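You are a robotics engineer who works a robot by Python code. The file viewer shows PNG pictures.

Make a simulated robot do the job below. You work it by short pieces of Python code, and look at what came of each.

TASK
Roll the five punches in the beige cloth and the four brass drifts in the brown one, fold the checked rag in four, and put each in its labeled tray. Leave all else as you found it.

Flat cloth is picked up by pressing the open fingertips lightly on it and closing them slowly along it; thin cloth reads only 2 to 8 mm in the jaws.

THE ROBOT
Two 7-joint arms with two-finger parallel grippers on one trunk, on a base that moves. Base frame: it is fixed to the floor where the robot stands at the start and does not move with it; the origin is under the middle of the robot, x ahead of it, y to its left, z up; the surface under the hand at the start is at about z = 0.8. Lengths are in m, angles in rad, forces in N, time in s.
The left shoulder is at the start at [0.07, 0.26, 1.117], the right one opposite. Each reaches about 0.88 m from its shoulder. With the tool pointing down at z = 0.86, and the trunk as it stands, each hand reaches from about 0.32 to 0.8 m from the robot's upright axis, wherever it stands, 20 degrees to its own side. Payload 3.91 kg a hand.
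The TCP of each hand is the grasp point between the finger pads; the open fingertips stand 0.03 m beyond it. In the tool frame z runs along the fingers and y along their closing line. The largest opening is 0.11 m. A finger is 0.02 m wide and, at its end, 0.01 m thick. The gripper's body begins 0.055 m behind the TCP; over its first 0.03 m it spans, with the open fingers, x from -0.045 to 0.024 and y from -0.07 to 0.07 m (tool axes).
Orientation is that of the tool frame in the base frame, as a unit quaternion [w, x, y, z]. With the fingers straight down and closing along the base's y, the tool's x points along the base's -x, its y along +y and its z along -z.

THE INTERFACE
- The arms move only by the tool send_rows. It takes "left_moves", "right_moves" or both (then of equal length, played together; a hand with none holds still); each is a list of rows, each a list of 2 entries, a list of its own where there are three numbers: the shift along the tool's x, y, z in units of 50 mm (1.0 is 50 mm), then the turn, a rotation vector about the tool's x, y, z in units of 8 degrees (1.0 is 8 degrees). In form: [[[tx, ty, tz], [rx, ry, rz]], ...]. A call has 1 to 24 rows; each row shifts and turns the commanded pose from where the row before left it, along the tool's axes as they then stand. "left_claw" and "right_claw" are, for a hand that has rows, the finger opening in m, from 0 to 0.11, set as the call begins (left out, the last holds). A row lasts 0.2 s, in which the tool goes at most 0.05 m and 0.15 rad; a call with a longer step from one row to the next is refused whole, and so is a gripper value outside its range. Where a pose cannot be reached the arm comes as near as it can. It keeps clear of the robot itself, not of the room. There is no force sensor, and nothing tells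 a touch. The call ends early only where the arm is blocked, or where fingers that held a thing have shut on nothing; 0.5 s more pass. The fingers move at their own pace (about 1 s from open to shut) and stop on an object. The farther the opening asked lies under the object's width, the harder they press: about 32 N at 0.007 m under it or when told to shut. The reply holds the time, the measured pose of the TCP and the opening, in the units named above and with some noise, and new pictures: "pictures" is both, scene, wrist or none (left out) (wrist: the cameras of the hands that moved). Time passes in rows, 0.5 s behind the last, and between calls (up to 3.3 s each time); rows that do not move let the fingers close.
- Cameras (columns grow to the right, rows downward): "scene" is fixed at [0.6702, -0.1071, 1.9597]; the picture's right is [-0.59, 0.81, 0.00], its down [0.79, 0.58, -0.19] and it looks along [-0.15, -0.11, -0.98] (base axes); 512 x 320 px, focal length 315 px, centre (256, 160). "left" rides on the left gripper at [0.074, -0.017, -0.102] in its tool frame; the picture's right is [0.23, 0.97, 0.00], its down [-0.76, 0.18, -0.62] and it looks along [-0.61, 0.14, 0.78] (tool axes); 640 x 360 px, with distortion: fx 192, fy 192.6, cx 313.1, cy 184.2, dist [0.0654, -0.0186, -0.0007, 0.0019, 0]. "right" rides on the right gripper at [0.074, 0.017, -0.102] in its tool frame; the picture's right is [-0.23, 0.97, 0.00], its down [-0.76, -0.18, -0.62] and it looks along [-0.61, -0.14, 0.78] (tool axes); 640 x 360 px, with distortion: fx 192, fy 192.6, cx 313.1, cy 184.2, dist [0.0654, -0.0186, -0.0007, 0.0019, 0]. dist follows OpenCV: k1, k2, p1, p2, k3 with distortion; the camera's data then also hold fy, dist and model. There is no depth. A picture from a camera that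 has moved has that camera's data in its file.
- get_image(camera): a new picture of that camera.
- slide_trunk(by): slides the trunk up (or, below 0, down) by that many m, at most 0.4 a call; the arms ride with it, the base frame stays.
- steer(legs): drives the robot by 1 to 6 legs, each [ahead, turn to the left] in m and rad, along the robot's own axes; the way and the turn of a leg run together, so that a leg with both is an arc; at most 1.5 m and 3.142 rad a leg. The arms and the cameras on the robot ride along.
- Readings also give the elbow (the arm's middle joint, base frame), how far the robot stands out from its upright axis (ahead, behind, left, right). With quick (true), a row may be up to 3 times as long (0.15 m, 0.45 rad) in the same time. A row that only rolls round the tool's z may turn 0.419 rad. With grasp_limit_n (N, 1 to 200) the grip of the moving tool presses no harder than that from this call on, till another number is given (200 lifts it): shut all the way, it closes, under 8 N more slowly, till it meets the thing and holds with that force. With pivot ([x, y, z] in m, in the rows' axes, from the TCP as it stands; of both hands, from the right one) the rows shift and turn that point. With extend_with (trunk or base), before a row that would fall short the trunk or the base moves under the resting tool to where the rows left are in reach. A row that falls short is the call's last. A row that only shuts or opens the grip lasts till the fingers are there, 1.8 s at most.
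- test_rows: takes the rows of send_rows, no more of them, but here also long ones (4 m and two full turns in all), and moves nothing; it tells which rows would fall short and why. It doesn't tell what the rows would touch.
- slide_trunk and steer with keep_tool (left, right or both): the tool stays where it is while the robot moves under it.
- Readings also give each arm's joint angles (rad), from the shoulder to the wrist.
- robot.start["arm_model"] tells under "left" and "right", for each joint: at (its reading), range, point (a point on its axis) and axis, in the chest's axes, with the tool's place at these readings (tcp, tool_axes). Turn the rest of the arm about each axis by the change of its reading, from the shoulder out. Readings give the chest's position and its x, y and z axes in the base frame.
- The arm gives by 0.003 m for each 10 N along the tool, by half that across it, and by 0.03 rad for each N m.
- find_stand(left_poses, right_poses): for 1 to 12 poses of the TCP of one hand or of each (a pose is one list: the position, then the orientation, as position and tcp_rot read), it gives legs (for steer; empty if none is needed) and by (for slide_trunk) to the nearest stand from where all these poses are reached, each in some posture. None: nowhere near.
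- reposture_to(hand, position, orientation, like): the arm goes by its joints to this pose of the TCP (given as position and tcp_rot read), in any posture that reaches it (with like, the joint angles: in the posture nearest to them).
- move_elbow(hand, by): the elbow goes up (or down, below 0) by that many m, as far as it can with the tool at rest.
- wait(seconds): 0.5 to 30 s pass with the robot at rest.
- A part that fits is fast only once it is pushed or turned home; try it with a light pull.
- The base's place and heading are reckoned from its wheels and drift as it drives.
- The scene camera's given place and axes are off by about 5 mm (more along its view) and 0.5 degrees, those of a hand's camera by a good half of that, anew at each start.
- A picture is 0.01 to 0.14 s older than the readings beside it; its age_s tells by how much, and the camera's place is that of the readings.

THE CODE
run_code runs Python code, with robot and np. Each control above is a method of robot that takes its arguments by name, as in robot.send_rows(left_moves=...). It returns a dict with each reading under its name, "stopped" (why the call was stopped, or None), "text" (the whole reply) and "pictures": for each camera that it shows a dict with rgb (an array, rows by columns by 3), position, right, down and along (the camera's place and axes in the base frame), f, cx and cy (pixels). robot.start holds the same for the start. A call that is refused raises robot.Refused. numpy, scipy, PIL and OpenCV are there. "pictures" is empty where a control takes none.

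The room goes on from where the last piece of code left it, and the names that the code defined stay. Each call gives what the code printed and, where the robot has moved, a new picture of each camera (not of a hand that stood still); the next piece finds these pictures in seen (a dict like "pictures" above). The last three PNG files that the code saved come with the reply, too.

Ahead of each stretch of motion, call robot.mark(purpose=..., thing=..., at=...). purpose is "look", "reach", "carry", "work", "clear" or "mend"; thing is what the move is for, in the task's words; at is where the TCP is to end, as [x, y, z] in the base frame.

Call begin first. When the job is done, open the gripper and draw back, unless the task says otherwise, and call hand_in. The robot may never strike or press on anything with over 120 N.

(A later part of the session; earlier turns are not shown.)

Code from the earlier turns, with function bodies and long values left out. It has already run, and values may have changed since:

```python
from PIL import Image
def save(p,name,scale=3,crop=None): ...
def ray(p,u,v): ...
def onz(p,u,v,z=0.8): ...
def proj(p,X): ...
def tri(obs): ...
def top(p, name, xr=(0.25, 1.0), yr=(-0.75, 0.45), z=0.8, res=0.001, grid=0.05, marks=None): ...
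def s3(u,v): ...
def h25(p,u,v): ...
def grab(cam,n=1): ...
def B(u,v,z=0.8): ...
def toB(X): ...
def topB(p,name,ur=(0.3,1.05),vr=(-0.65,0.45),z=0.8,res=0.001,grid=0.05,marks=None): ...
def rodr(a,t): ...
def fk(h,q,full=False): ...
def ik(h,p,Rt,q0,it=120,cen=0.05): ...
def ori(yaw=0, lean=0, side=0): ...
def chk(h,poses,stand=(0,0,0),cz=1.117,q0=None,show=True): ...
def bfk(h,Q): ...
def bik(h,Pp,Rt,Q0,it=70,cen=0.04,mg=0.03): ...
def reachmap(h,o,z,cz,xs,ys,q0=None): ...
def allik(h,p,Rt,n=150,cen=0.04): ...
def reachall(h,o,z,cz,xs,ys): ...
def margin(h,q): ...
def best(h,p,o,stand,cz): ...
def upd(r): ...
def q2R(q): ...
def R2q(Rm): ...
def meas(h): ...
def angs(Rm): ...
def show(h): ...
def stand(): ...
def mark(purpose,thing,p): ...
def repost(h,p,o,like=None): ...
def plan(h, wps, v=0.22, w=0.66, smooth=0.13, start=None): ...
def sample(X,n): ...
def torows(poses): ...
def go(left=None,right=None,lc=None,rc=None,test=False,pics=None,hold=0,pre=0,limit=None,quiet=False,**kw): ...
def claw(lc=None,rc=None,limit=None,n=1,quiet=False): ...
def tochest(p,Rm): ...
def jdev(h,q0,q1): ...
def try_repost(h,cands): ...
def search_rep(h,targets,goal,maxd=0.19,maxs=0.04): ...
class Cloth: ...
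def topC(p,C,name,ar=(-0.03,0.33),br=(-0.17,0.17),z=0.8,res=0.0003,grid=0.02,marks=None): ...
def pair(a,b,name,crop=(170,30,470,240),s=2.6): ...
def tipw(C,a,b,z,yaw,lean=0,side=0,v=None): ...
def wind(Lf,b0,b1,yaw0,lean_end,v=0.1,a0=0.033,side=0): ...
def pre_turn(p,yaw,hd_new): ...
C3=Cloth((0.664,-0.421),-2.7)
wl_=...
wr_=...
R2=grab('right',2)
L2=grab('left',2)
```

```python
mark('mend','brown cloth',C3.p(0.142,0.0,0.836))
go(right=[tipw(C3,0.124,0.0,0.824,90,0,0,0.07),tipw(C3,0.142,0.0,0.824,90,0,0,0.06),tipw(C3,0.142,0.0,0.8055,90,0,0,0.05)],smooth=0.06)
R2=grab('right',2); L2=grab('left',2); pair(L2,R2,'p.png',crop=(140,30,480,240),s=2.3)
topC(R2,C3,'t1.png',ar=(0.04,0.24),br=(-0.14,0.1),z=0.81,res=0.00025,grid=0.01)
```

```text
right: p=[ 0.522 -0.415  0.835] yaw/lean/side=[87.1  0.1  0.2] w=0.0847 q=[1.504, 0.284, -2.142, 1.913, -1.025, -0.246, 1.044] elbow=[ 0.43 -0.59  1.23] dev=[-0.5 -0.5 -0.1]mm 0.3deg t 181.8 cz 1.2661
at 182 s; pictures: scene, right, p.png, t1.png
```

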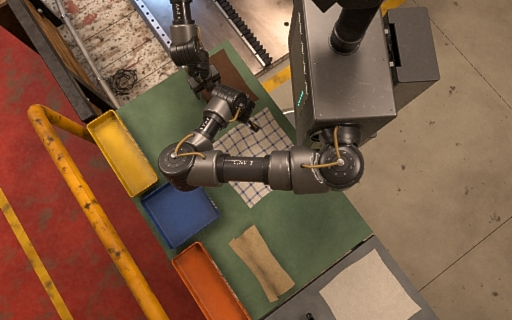

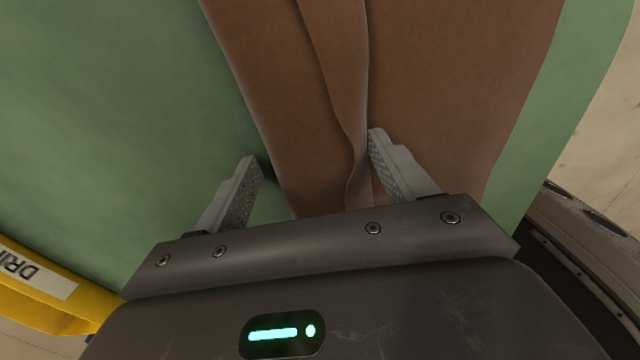

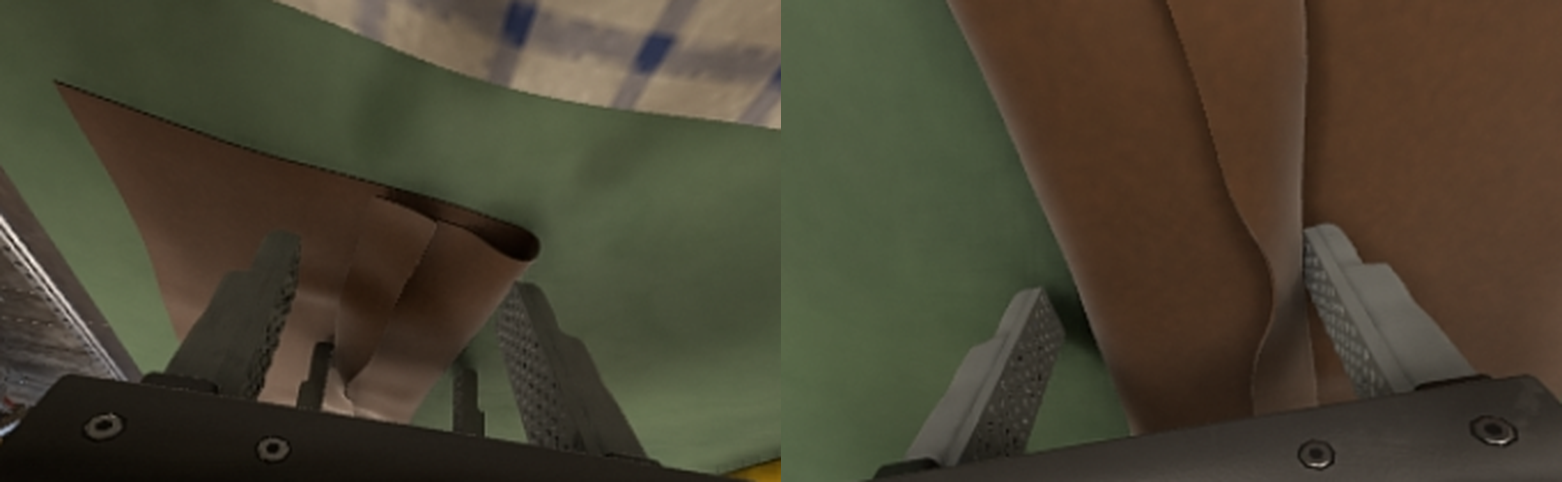

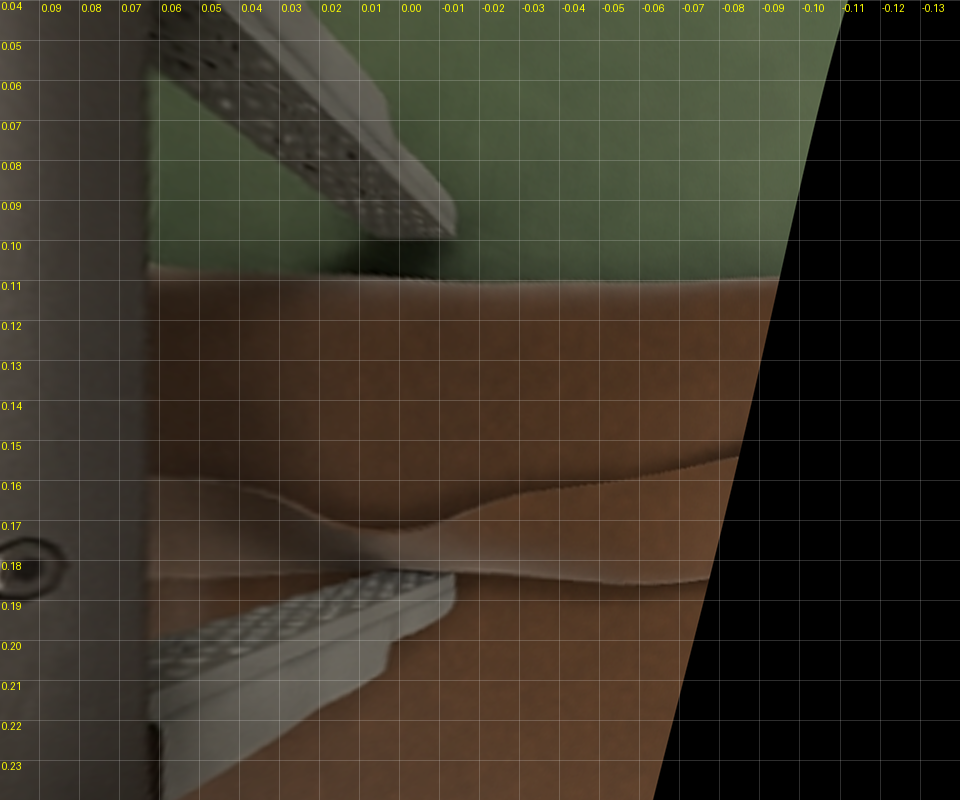

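```python
mark('work','brown cloth',C3.p(0.127,0.0,0.8355))
go(right=[tipw(C3,0.127,0.0,0.8055,90,0,0,0.038)],rc=0.024,limit=200,smooth=0,hold=3)
R2=grab('right',2); L2=grab('left',2); pair(L2,R2,'p.png',crop=(140,30,480,240),s=2.3)
```

```text
right: p=[ 0.536 -0.415  0.836] yaw/lean/side=[87.3  0.3 -0. ] w=0.0612 q=[1.506, 0.262, -2.133, 1.859, -1.031, -0.213, 1.019] elbow=[ 0.44 -0.59  1.23] dev=[-1.2 -0.5  0.3]mm 0.3deg t 183.0 cz 1.2661
at 183 s; pictures: scene, right, p.png
```

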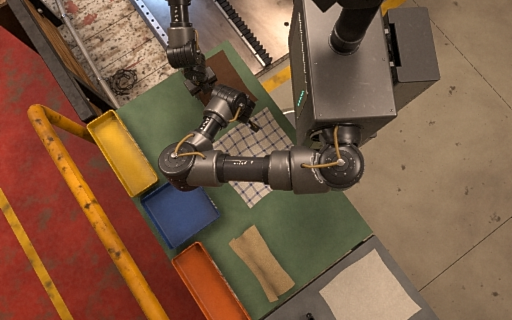

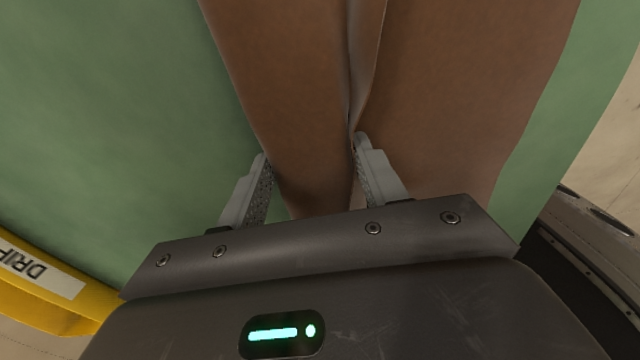

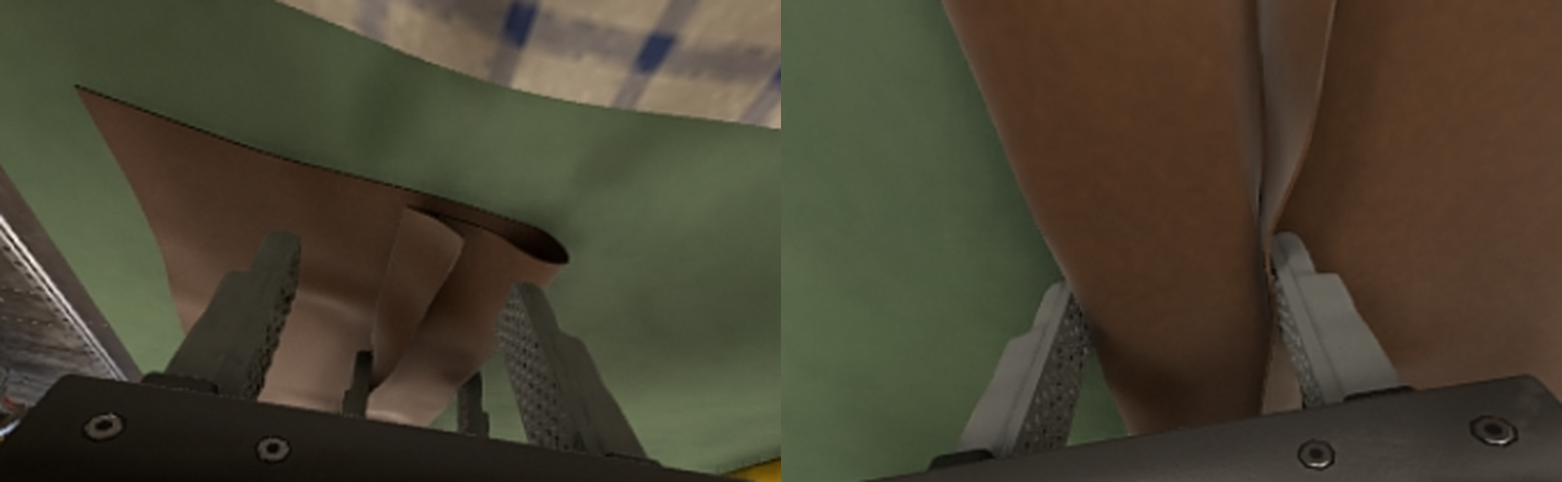

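```python
claw(rc=0.024,limit=6)
go(right=[tipw(C3,0.127,0.0,0.8165,90,0,0,0.012)],smooth=0,hold=1)
R2=grab('right',2); L2=grab('left',2); pair(L2,R2,'p.png',crop=(140,30,480,240),s=2.3)
```

```text
right: p=[ 0.536 -0.415  0.836] yaw/lean/side=[87.3  0.3  0. ] w=0.0619 q=[1.504, 0.264, -2.133, 1.859, -1.03, -0.213, 1.016] elbow=[ 0.44 -0.59  1.23] dev=[-0.8 -0.5  0. ]mm 0.3deg t 184.3 cz 1.2661
right: p=[ 0.537 -0.416  0.847] yaw/lean/side=[87.3  0.2  0.1] w=0.0505 q=[1.527, 0.269, -2.119, 1.883, -1.045, -0.201, 1.035] elbow=[ 0.43 -0.59  1.23] dev=[-0.4 -0.5  0.8]mm 0.2deg t 186.2 cz 1.2661
at 187 s; pictures: scene, right, p.png
```

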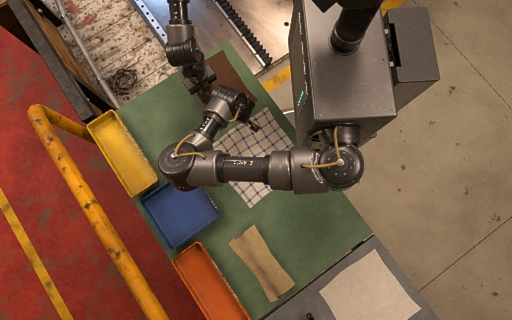

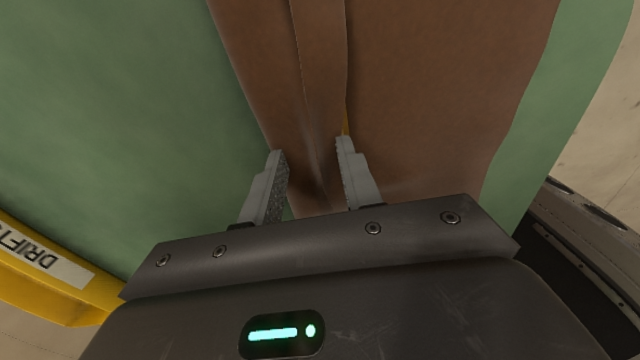

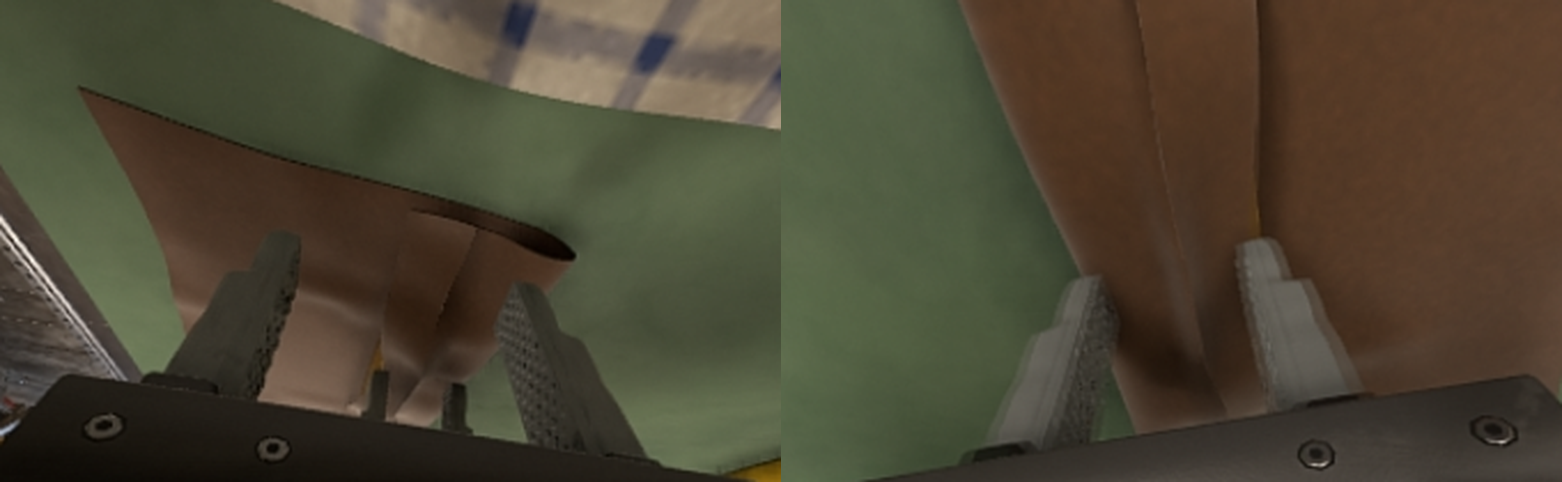

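```python
R2=grab('right',2); L2=grab('left',2); save(R2,'r0.png',4,crop=(170,0,470,230)); save(L2,'l0.png',8,crop=(250,100,410,220))
topC(R2,C3,'t1.png',ar=(0.04,0.24),br=(-0.14,0.1),z=0.815,res=0.00025,grid=0.01)
```

```text
at 187 s; pictures: r0.png, l0.png, t1.png
```

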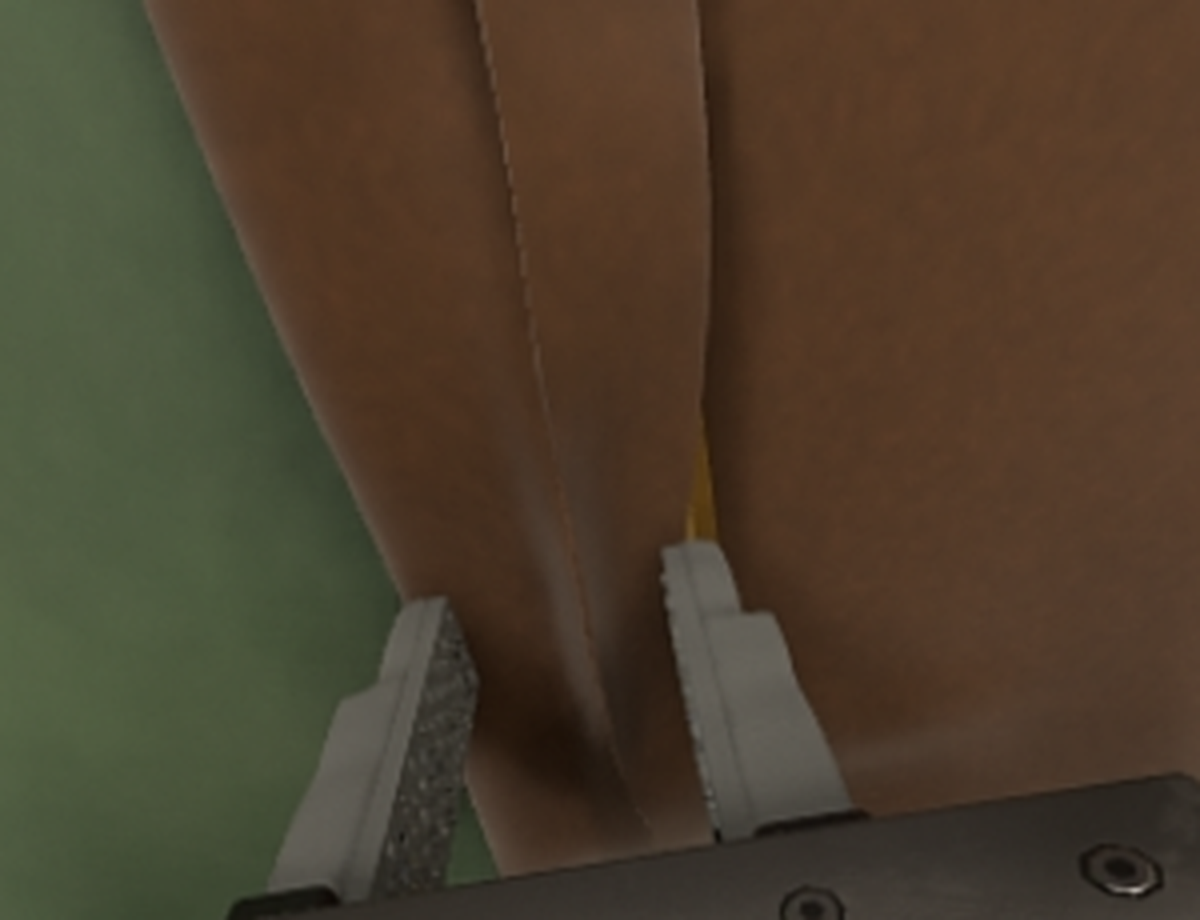

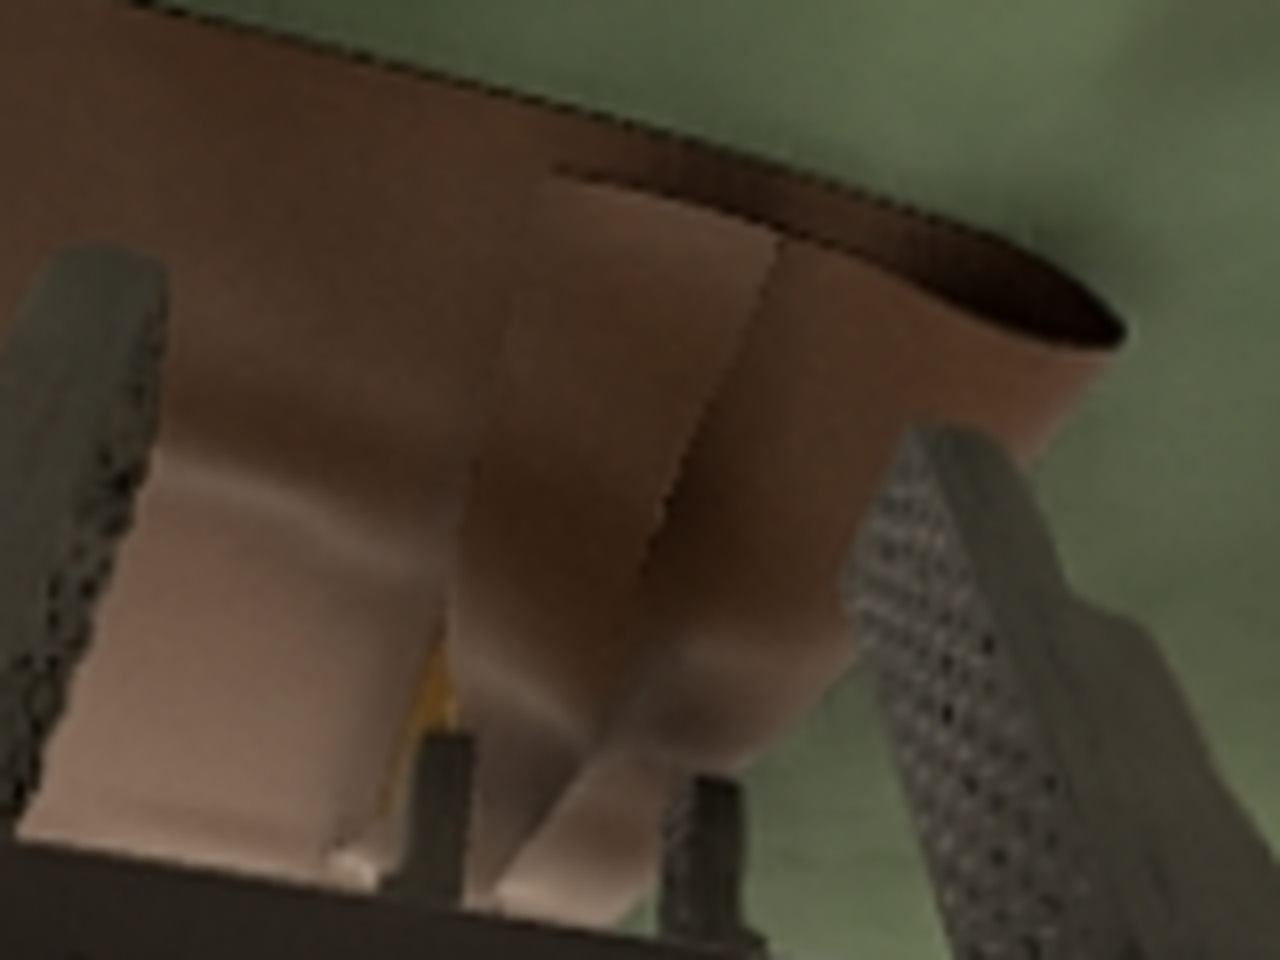

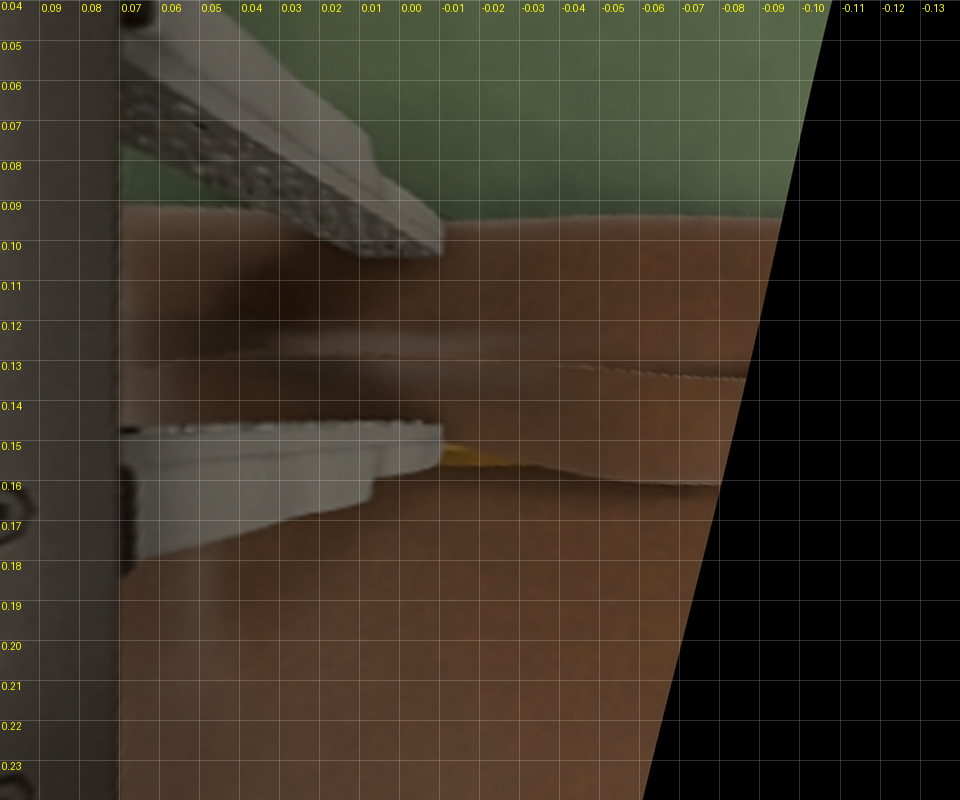

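```python
mark('mend','brown cloth',C3.p(0.125,0.0,0.846))
go(right=[tipw(C3,0.126,0.0,0.8155,90,0,0,0.005)],rc=0.078,limit=200,smooth=0,hold=2)
R2=grab('right',2); L2=grab('left',2); pair(L2,R2,'p.png',crop=(140,30,480,240),s=2.3)
topC(R2,C3,'t1.png',ar=(0.04,0.24),br=(-0.14,0.1),z=0.815,res=0.00025,grid=0.01)
```

```text
right: p=[ 0.538 -0.415  0.846] yaw/lean/side=[87.3  0.3  0.1] w=0.0783 q=[1.524, 0.267, -2.119, 1.878, -1.045, -0.201, 1.031] elbow=[ 0.43 -0.59  1.23] dev=[-0.6 -0.   0.4]mm 0.4deg t 188.3 cz 1.2661
at 188 s; pictures: scene, right, p.png, t1.png
```

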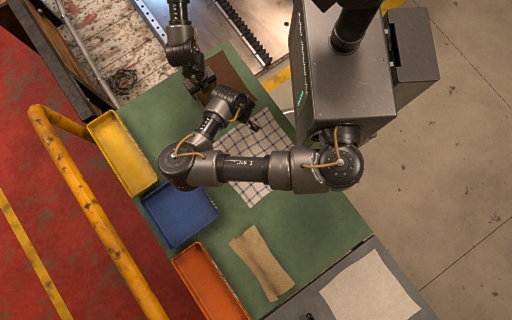

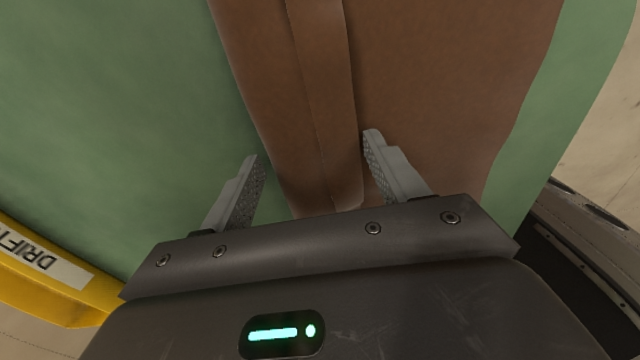

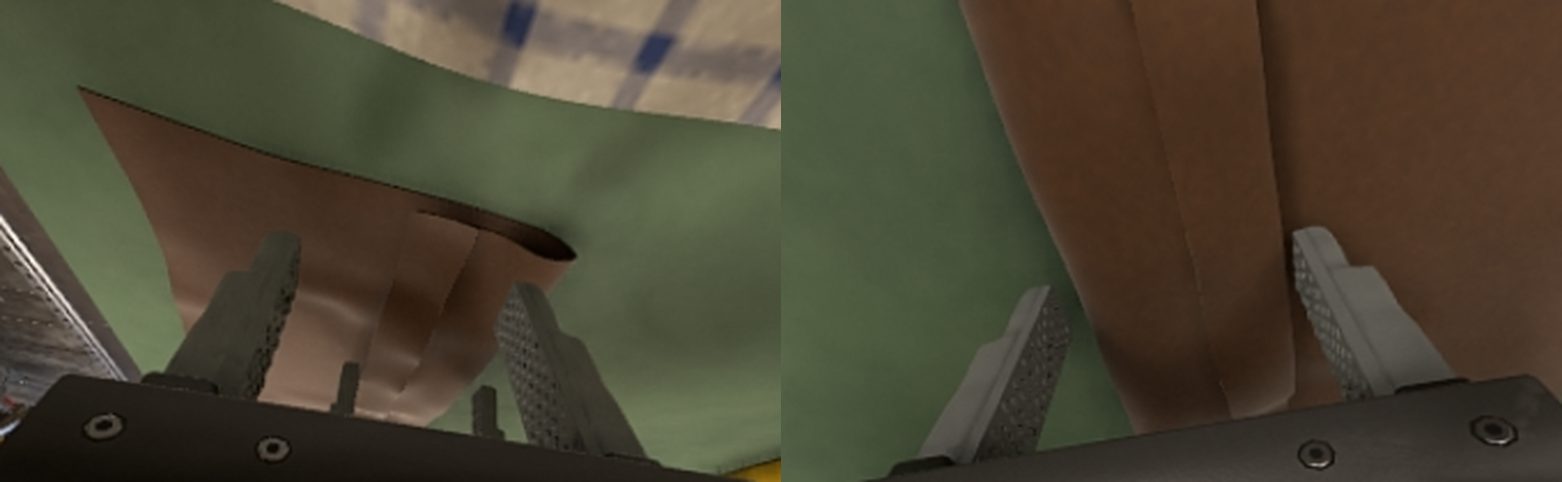

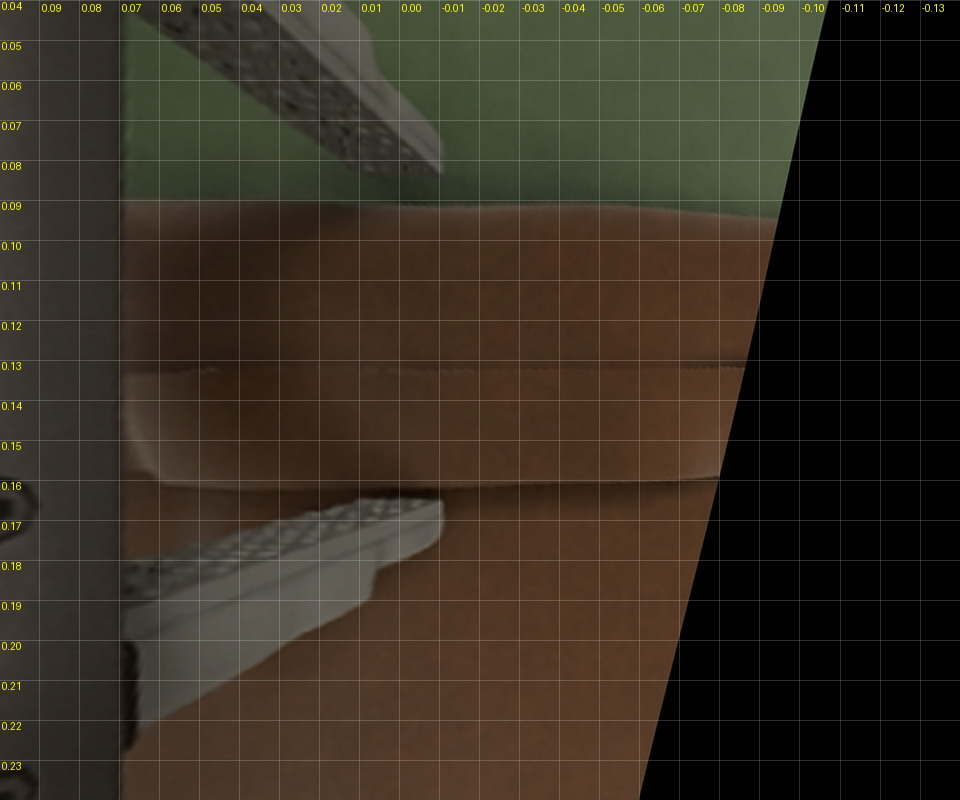

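```python
mark('mend','brown cloth',C3.p(0.13,-0.098,0.85))
go(right=[tipw(C3,0.126,-0.01,0.836,90,0,0,0.1)],quiet=True,smooth=0.08)
go(right=[tipw(C3,0.128,-0.098,0.828,90,-8,0,0.12),tipw(C3,0.128,-0.098,0.818,90,-8,0,0.08)],left=[tipw(C3,0.128,0.10,0.83,-90,-5,-10,0.1),tipw(C3,0.128,0.10,0.818,-90,-5,-10,0.08)],rc=0.0,lc=0.0)
R2=grab('right',3); L2=grab('left',3); pair(L2,R2,'p.png')
topC(R2,C3,'t1.png',ar=(0.06,0.22),br=(-0.16,0.0),z=0.805,res=0.0002,grid=0.01)
topC(L2,C3,'t2.png',ar=(0.06,0.22),br=(0.0,0.16),z=0.805,res=0.0002,grid=0.01)
```

```text
left: p=[ 0.538 -0.311  0.848] yaw/lean/side=[-92.8  -4.5 -10.2] w=0.0 q=[1.4, -0.145, -1.979, 1.81, -1.194, -0.445, 2.475] elbow=[ 0.71 -0.16  1.19] dev=[-0.  -0.8  0.3]mm 0.1deg t 191.1 cz 1.2659
right: p=[ 0.527 -0.513  0.848] yaw/lean/side=[87.2 -7.7 -0.3] w=0.0 q=[1.553, 0.539, -2.171, 1.887, -0.885, -0.284, 0.733] elbow=[ 0.35 -0.65  1.24] dev=[-0.8 -0.6 -0.2]mm 0.3deg t 191.1 cz 1.2659
at 191 s; pictures: scene, right, left, p.png, t1.png, t2.png
```

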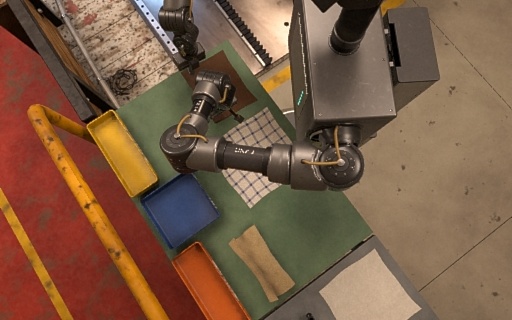

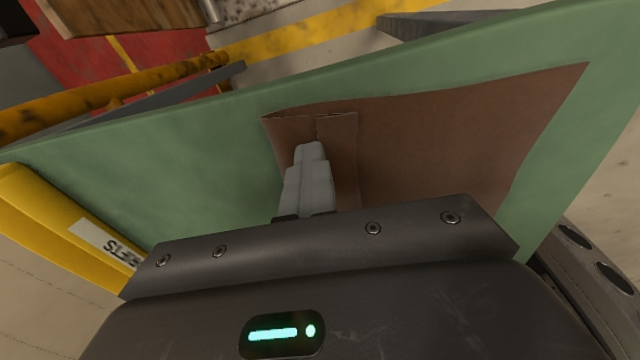

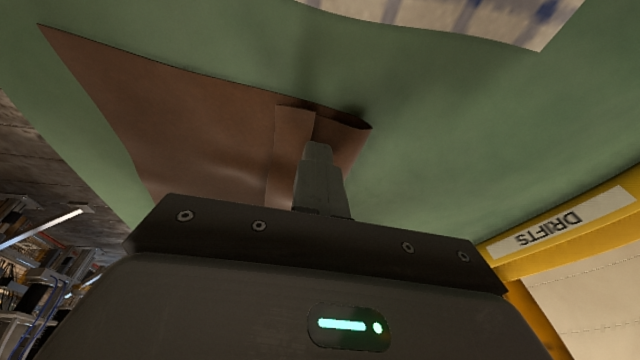

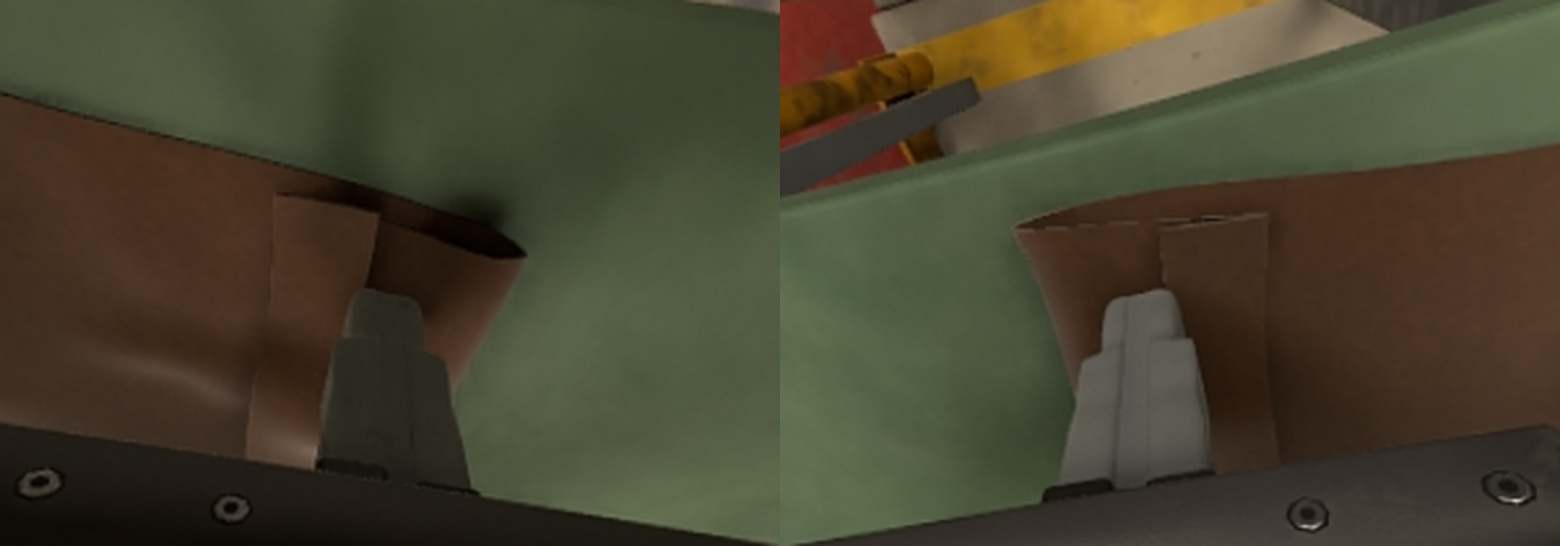

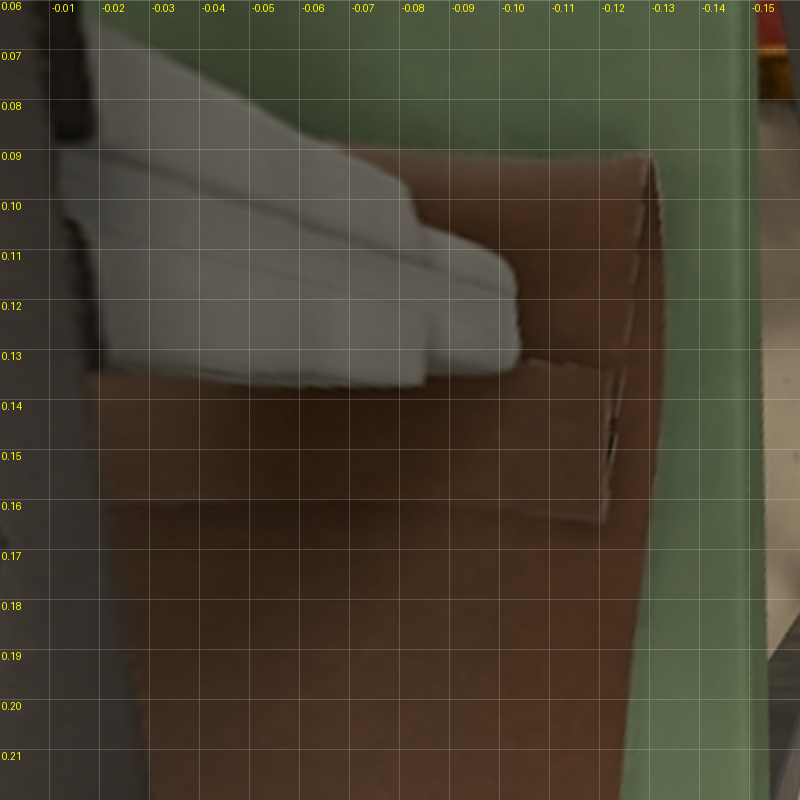

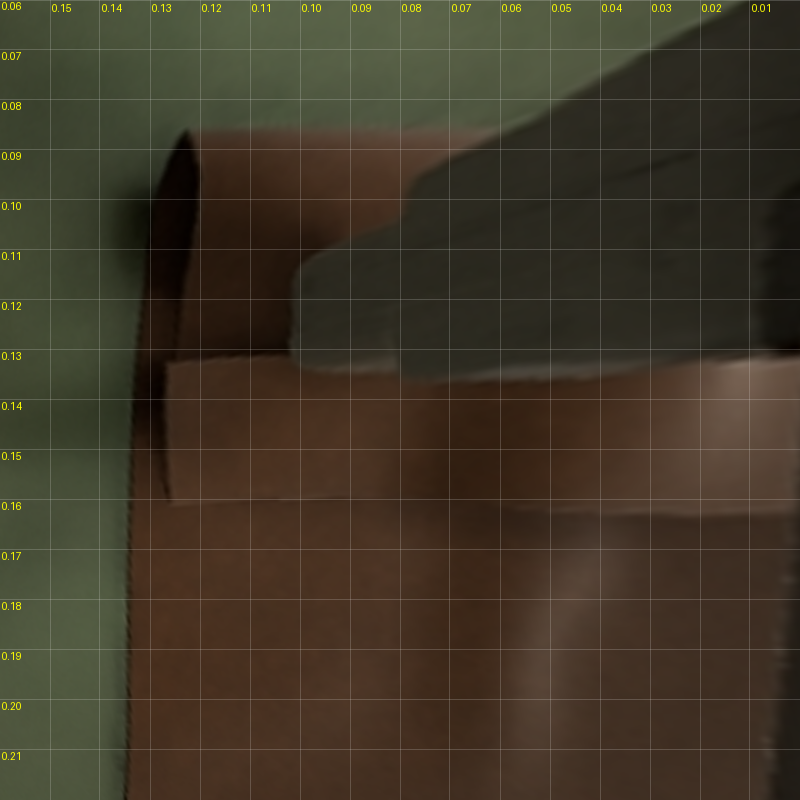

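```python
import inspect
show('left');show('right')
L=grab('left',3);R=grab('right',3);S=grab('scene',3)
a=topC(L,C3,None,ar=(0.04,0.30),br=(-0.02,0.2),z=0.804,res=0.0004)
b=topC(R,C3,None,ar=(0.04,0.30),br=(-0.2,0.02),z=0.804,res=0.0004)
I=Image.new('RGB',(a.width+b.width,a.height));I.paste(a,(0,0));I.paste(b,(a.width,0));I.save('a.png')
pair(L,R,'b.png',crop=(60,0,580,330),s=1.6)
save(S,'c.png',3)
```

```text
left: p=[ 0.538 -0.311  0.848] yaw/lean/side=[-92.8  -4.5 -10.2] w=0.0 q=[1.4, -0.145, -1.979, 1.81, -1.194, -0.445, 2.475] elbow=[ 0.71 -0.16  1.19] dev=[-0.  -0.8  0.3]mm 0.1deg t 191.1 cz 1.2659
right: p=[ 0.527 -0.513  0.848] yaw/lean/side=[87.2 -7.7 -0.3] w=0.0 q=[1.553, 0.539, -2.171, 1.887, -0.885, -0.284, 0.733] elbow=[ 0.35 -0.65  1.24] dev=[-0.8 -0.6 -0.2]mm 0.3deg t 191.1 cz 1.2659
at 191 s; pictures: a.png, b.png, c.png
```

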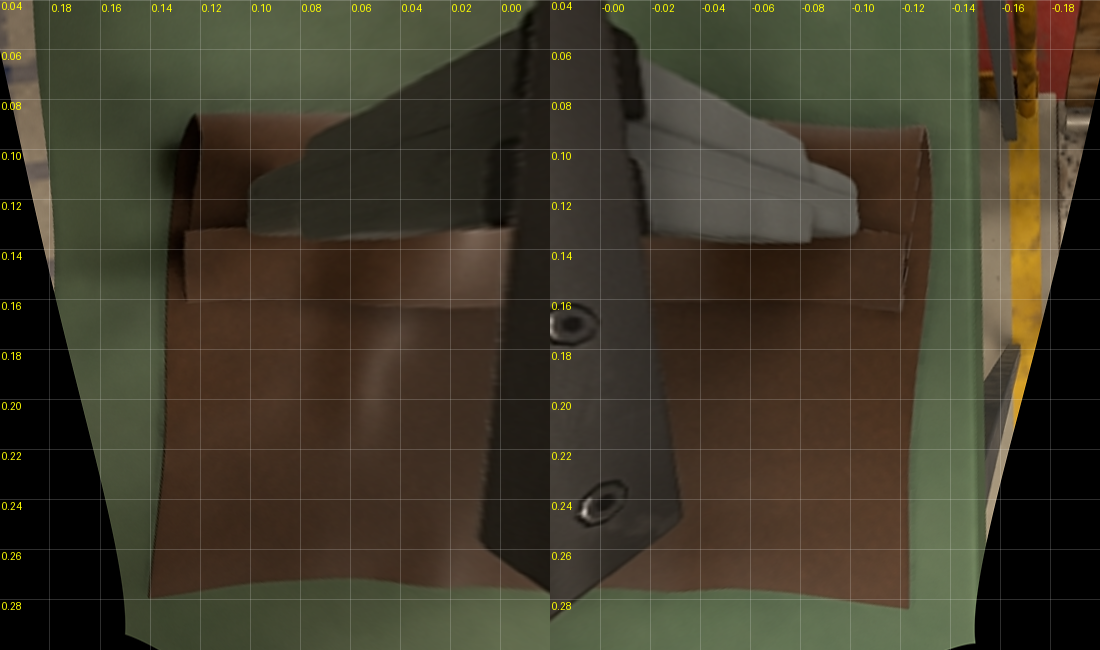

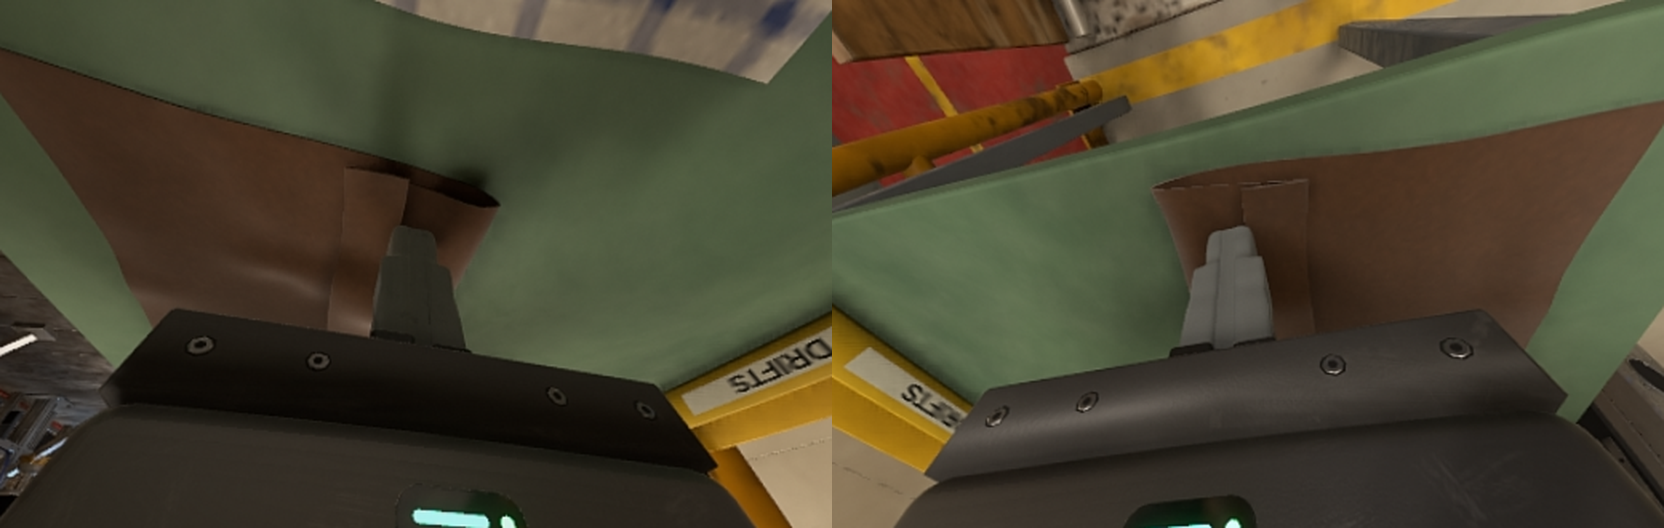

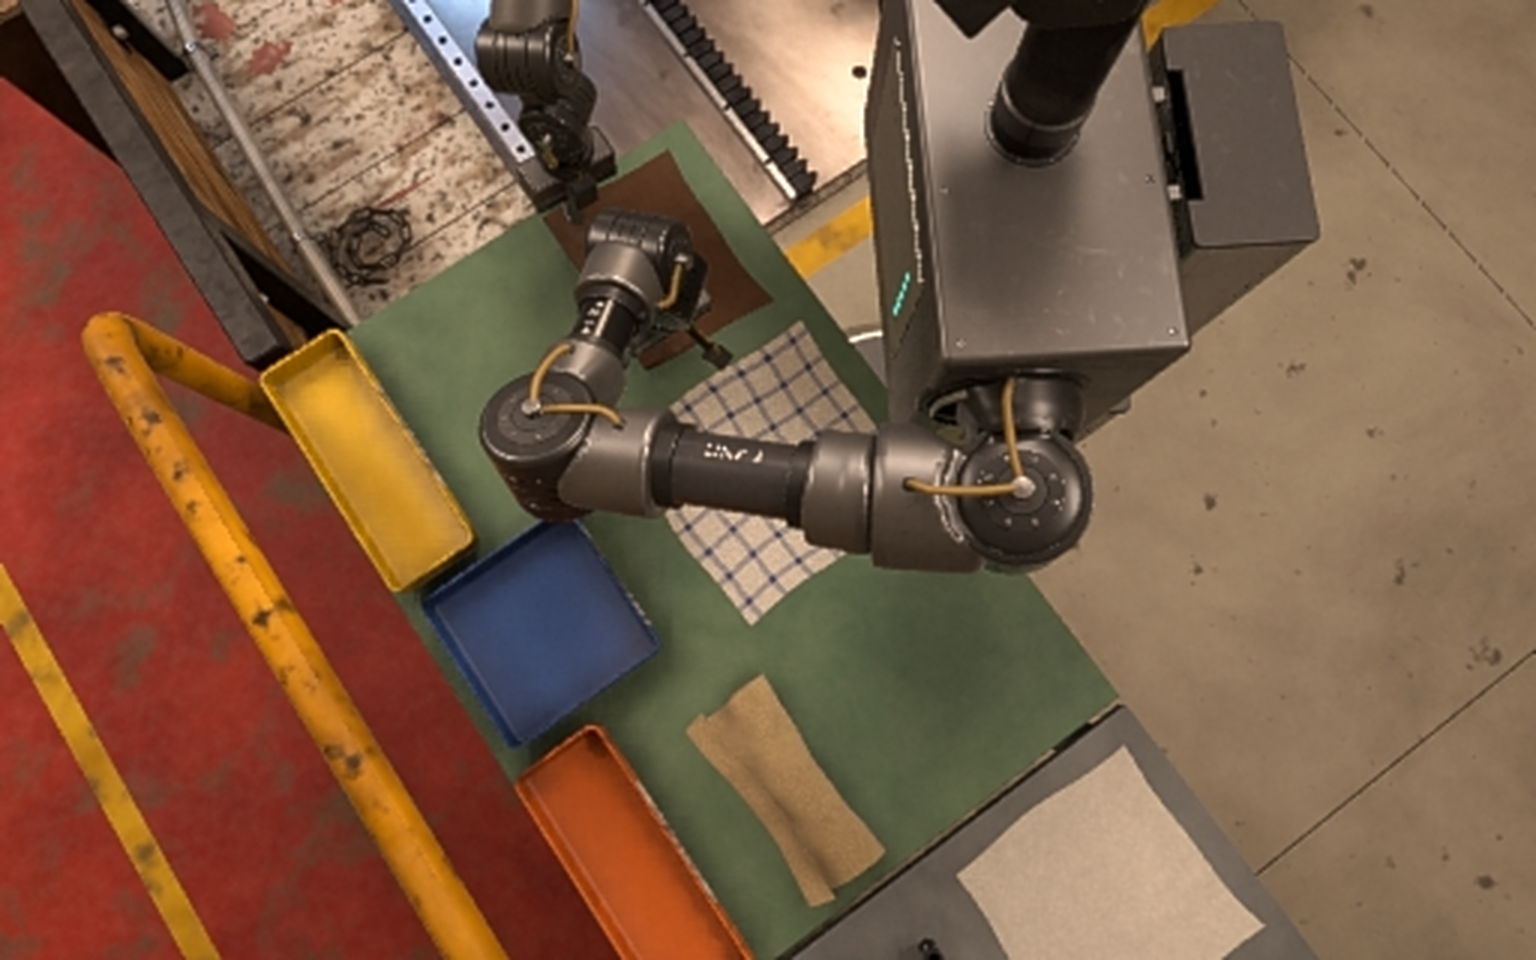

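```python
wl=[tipw(C3,0.132,0.10,0.8040,-90,-5,-10,0.05)]
wr=[tipw(C3,0.133,-0.098,0.8035,90,-8,0,0.05)]
mark('work','brown cloth',wr[-1][0])
go(left=wl,right=wr)
```

```text
left: p=[ 0.535 -0.31   0.835] yaw/lean/side=[-92.8  -4.5 -10.4] w=0.0 q=[1.37, -0.152, -1.997, 1.784, -1.178, -0.468, 2.456] elbow=[ 0.71 -0.16  1.18] dev=[ 0.3 -0.6  1.4]mm 0.2deg t 192.3 cz 1.266
right: p=[ 0.522 -0.513  0.834] yaw/lean/side=[87.2 -7.9 -0.3] w=0.0 q=[1.522, 0.543, -2.176, 1.873, -0.864, -0.305, 0.71] elbow=[ 0.35 -0.65  1.23] dev=[-0.5 -0.5  1. ]mm 0.2deg t 192.3 cz 1.266
at 192 s; pictures: scene, right, left
```

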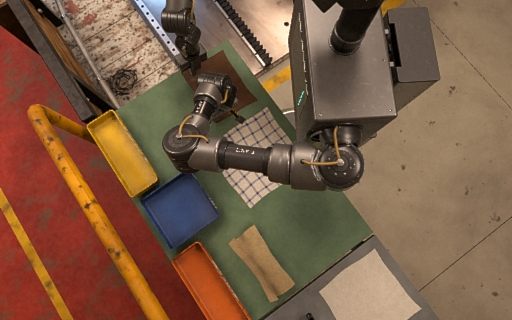

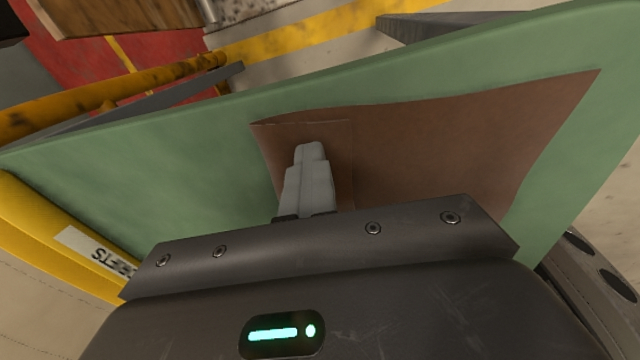

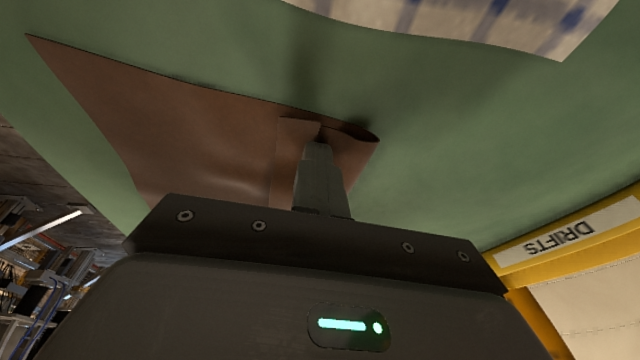

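```python
wl=[tipw(C3,0.155,0.10,0.8042,-90,-3,-13,0.05),tipw(C3,0.176,0.10,0.8040,-90,-1,-15,0.05)]
wr=[tipw(C3,0.156,-0.098,0.8035,90,-8,0,0.05),tipw(C3,0.177,-0.098,0.8032,90,-8,0,0.05)]
go(left=wl,right=wr,test=True)
mark('work','brown cloth',wr[-1][0])
go(left=wl,right=wr)
def both3(name='a.png',ar=(0.04,0.30),z=0.804,res=0.0004):
    L=grab('left',3);R=grab('right',3)
    a=topC(L,C3,None,ar=ar,br=(-0.02,0.2),z=z,res=res)
    b=topC(R,C3,None,ar=ar,br=(-0.2,0.02),z=z,res=res)
    I=Image.new('RGB',(a.width+b.width,a.height));I.paste(a,(0,0));I.paste(b,(a.width,0));I.save(name)
    return L,R
L,R=both3(); pair(L,R,'b.png')
```

```text
test 6 rows: every row is in reach
left: p=[ 0.494 -0.306  0.835] yaw/lean/side=[-92.7  -0.5 -15.3] w=0.0 q=[1.323, -0.15, -1.984, 1.873, -1.133, -0.576, 2.496] elbow=[ 0.7  -0.15  1.16] dev=[ 1.3 -1.3  1.9]mm 0.3deg t 193.9 cz 1.2659
right: p=[ 0.478 -0.511  0.834] yaw/lean/side=[87.2 -8.  -0.3] w=0.0 q=[1.484, 0.646, -2.143, 2.004, -0.904, -0.405, 0.71] elbow=[ 0.32 -0.67  1.22] dev=[-0.  -0.5  1.4]mm 0.1deg t 193.9 cz 1.2659
at 194 s; pictures: scene, right, left, a.png, b.png
```

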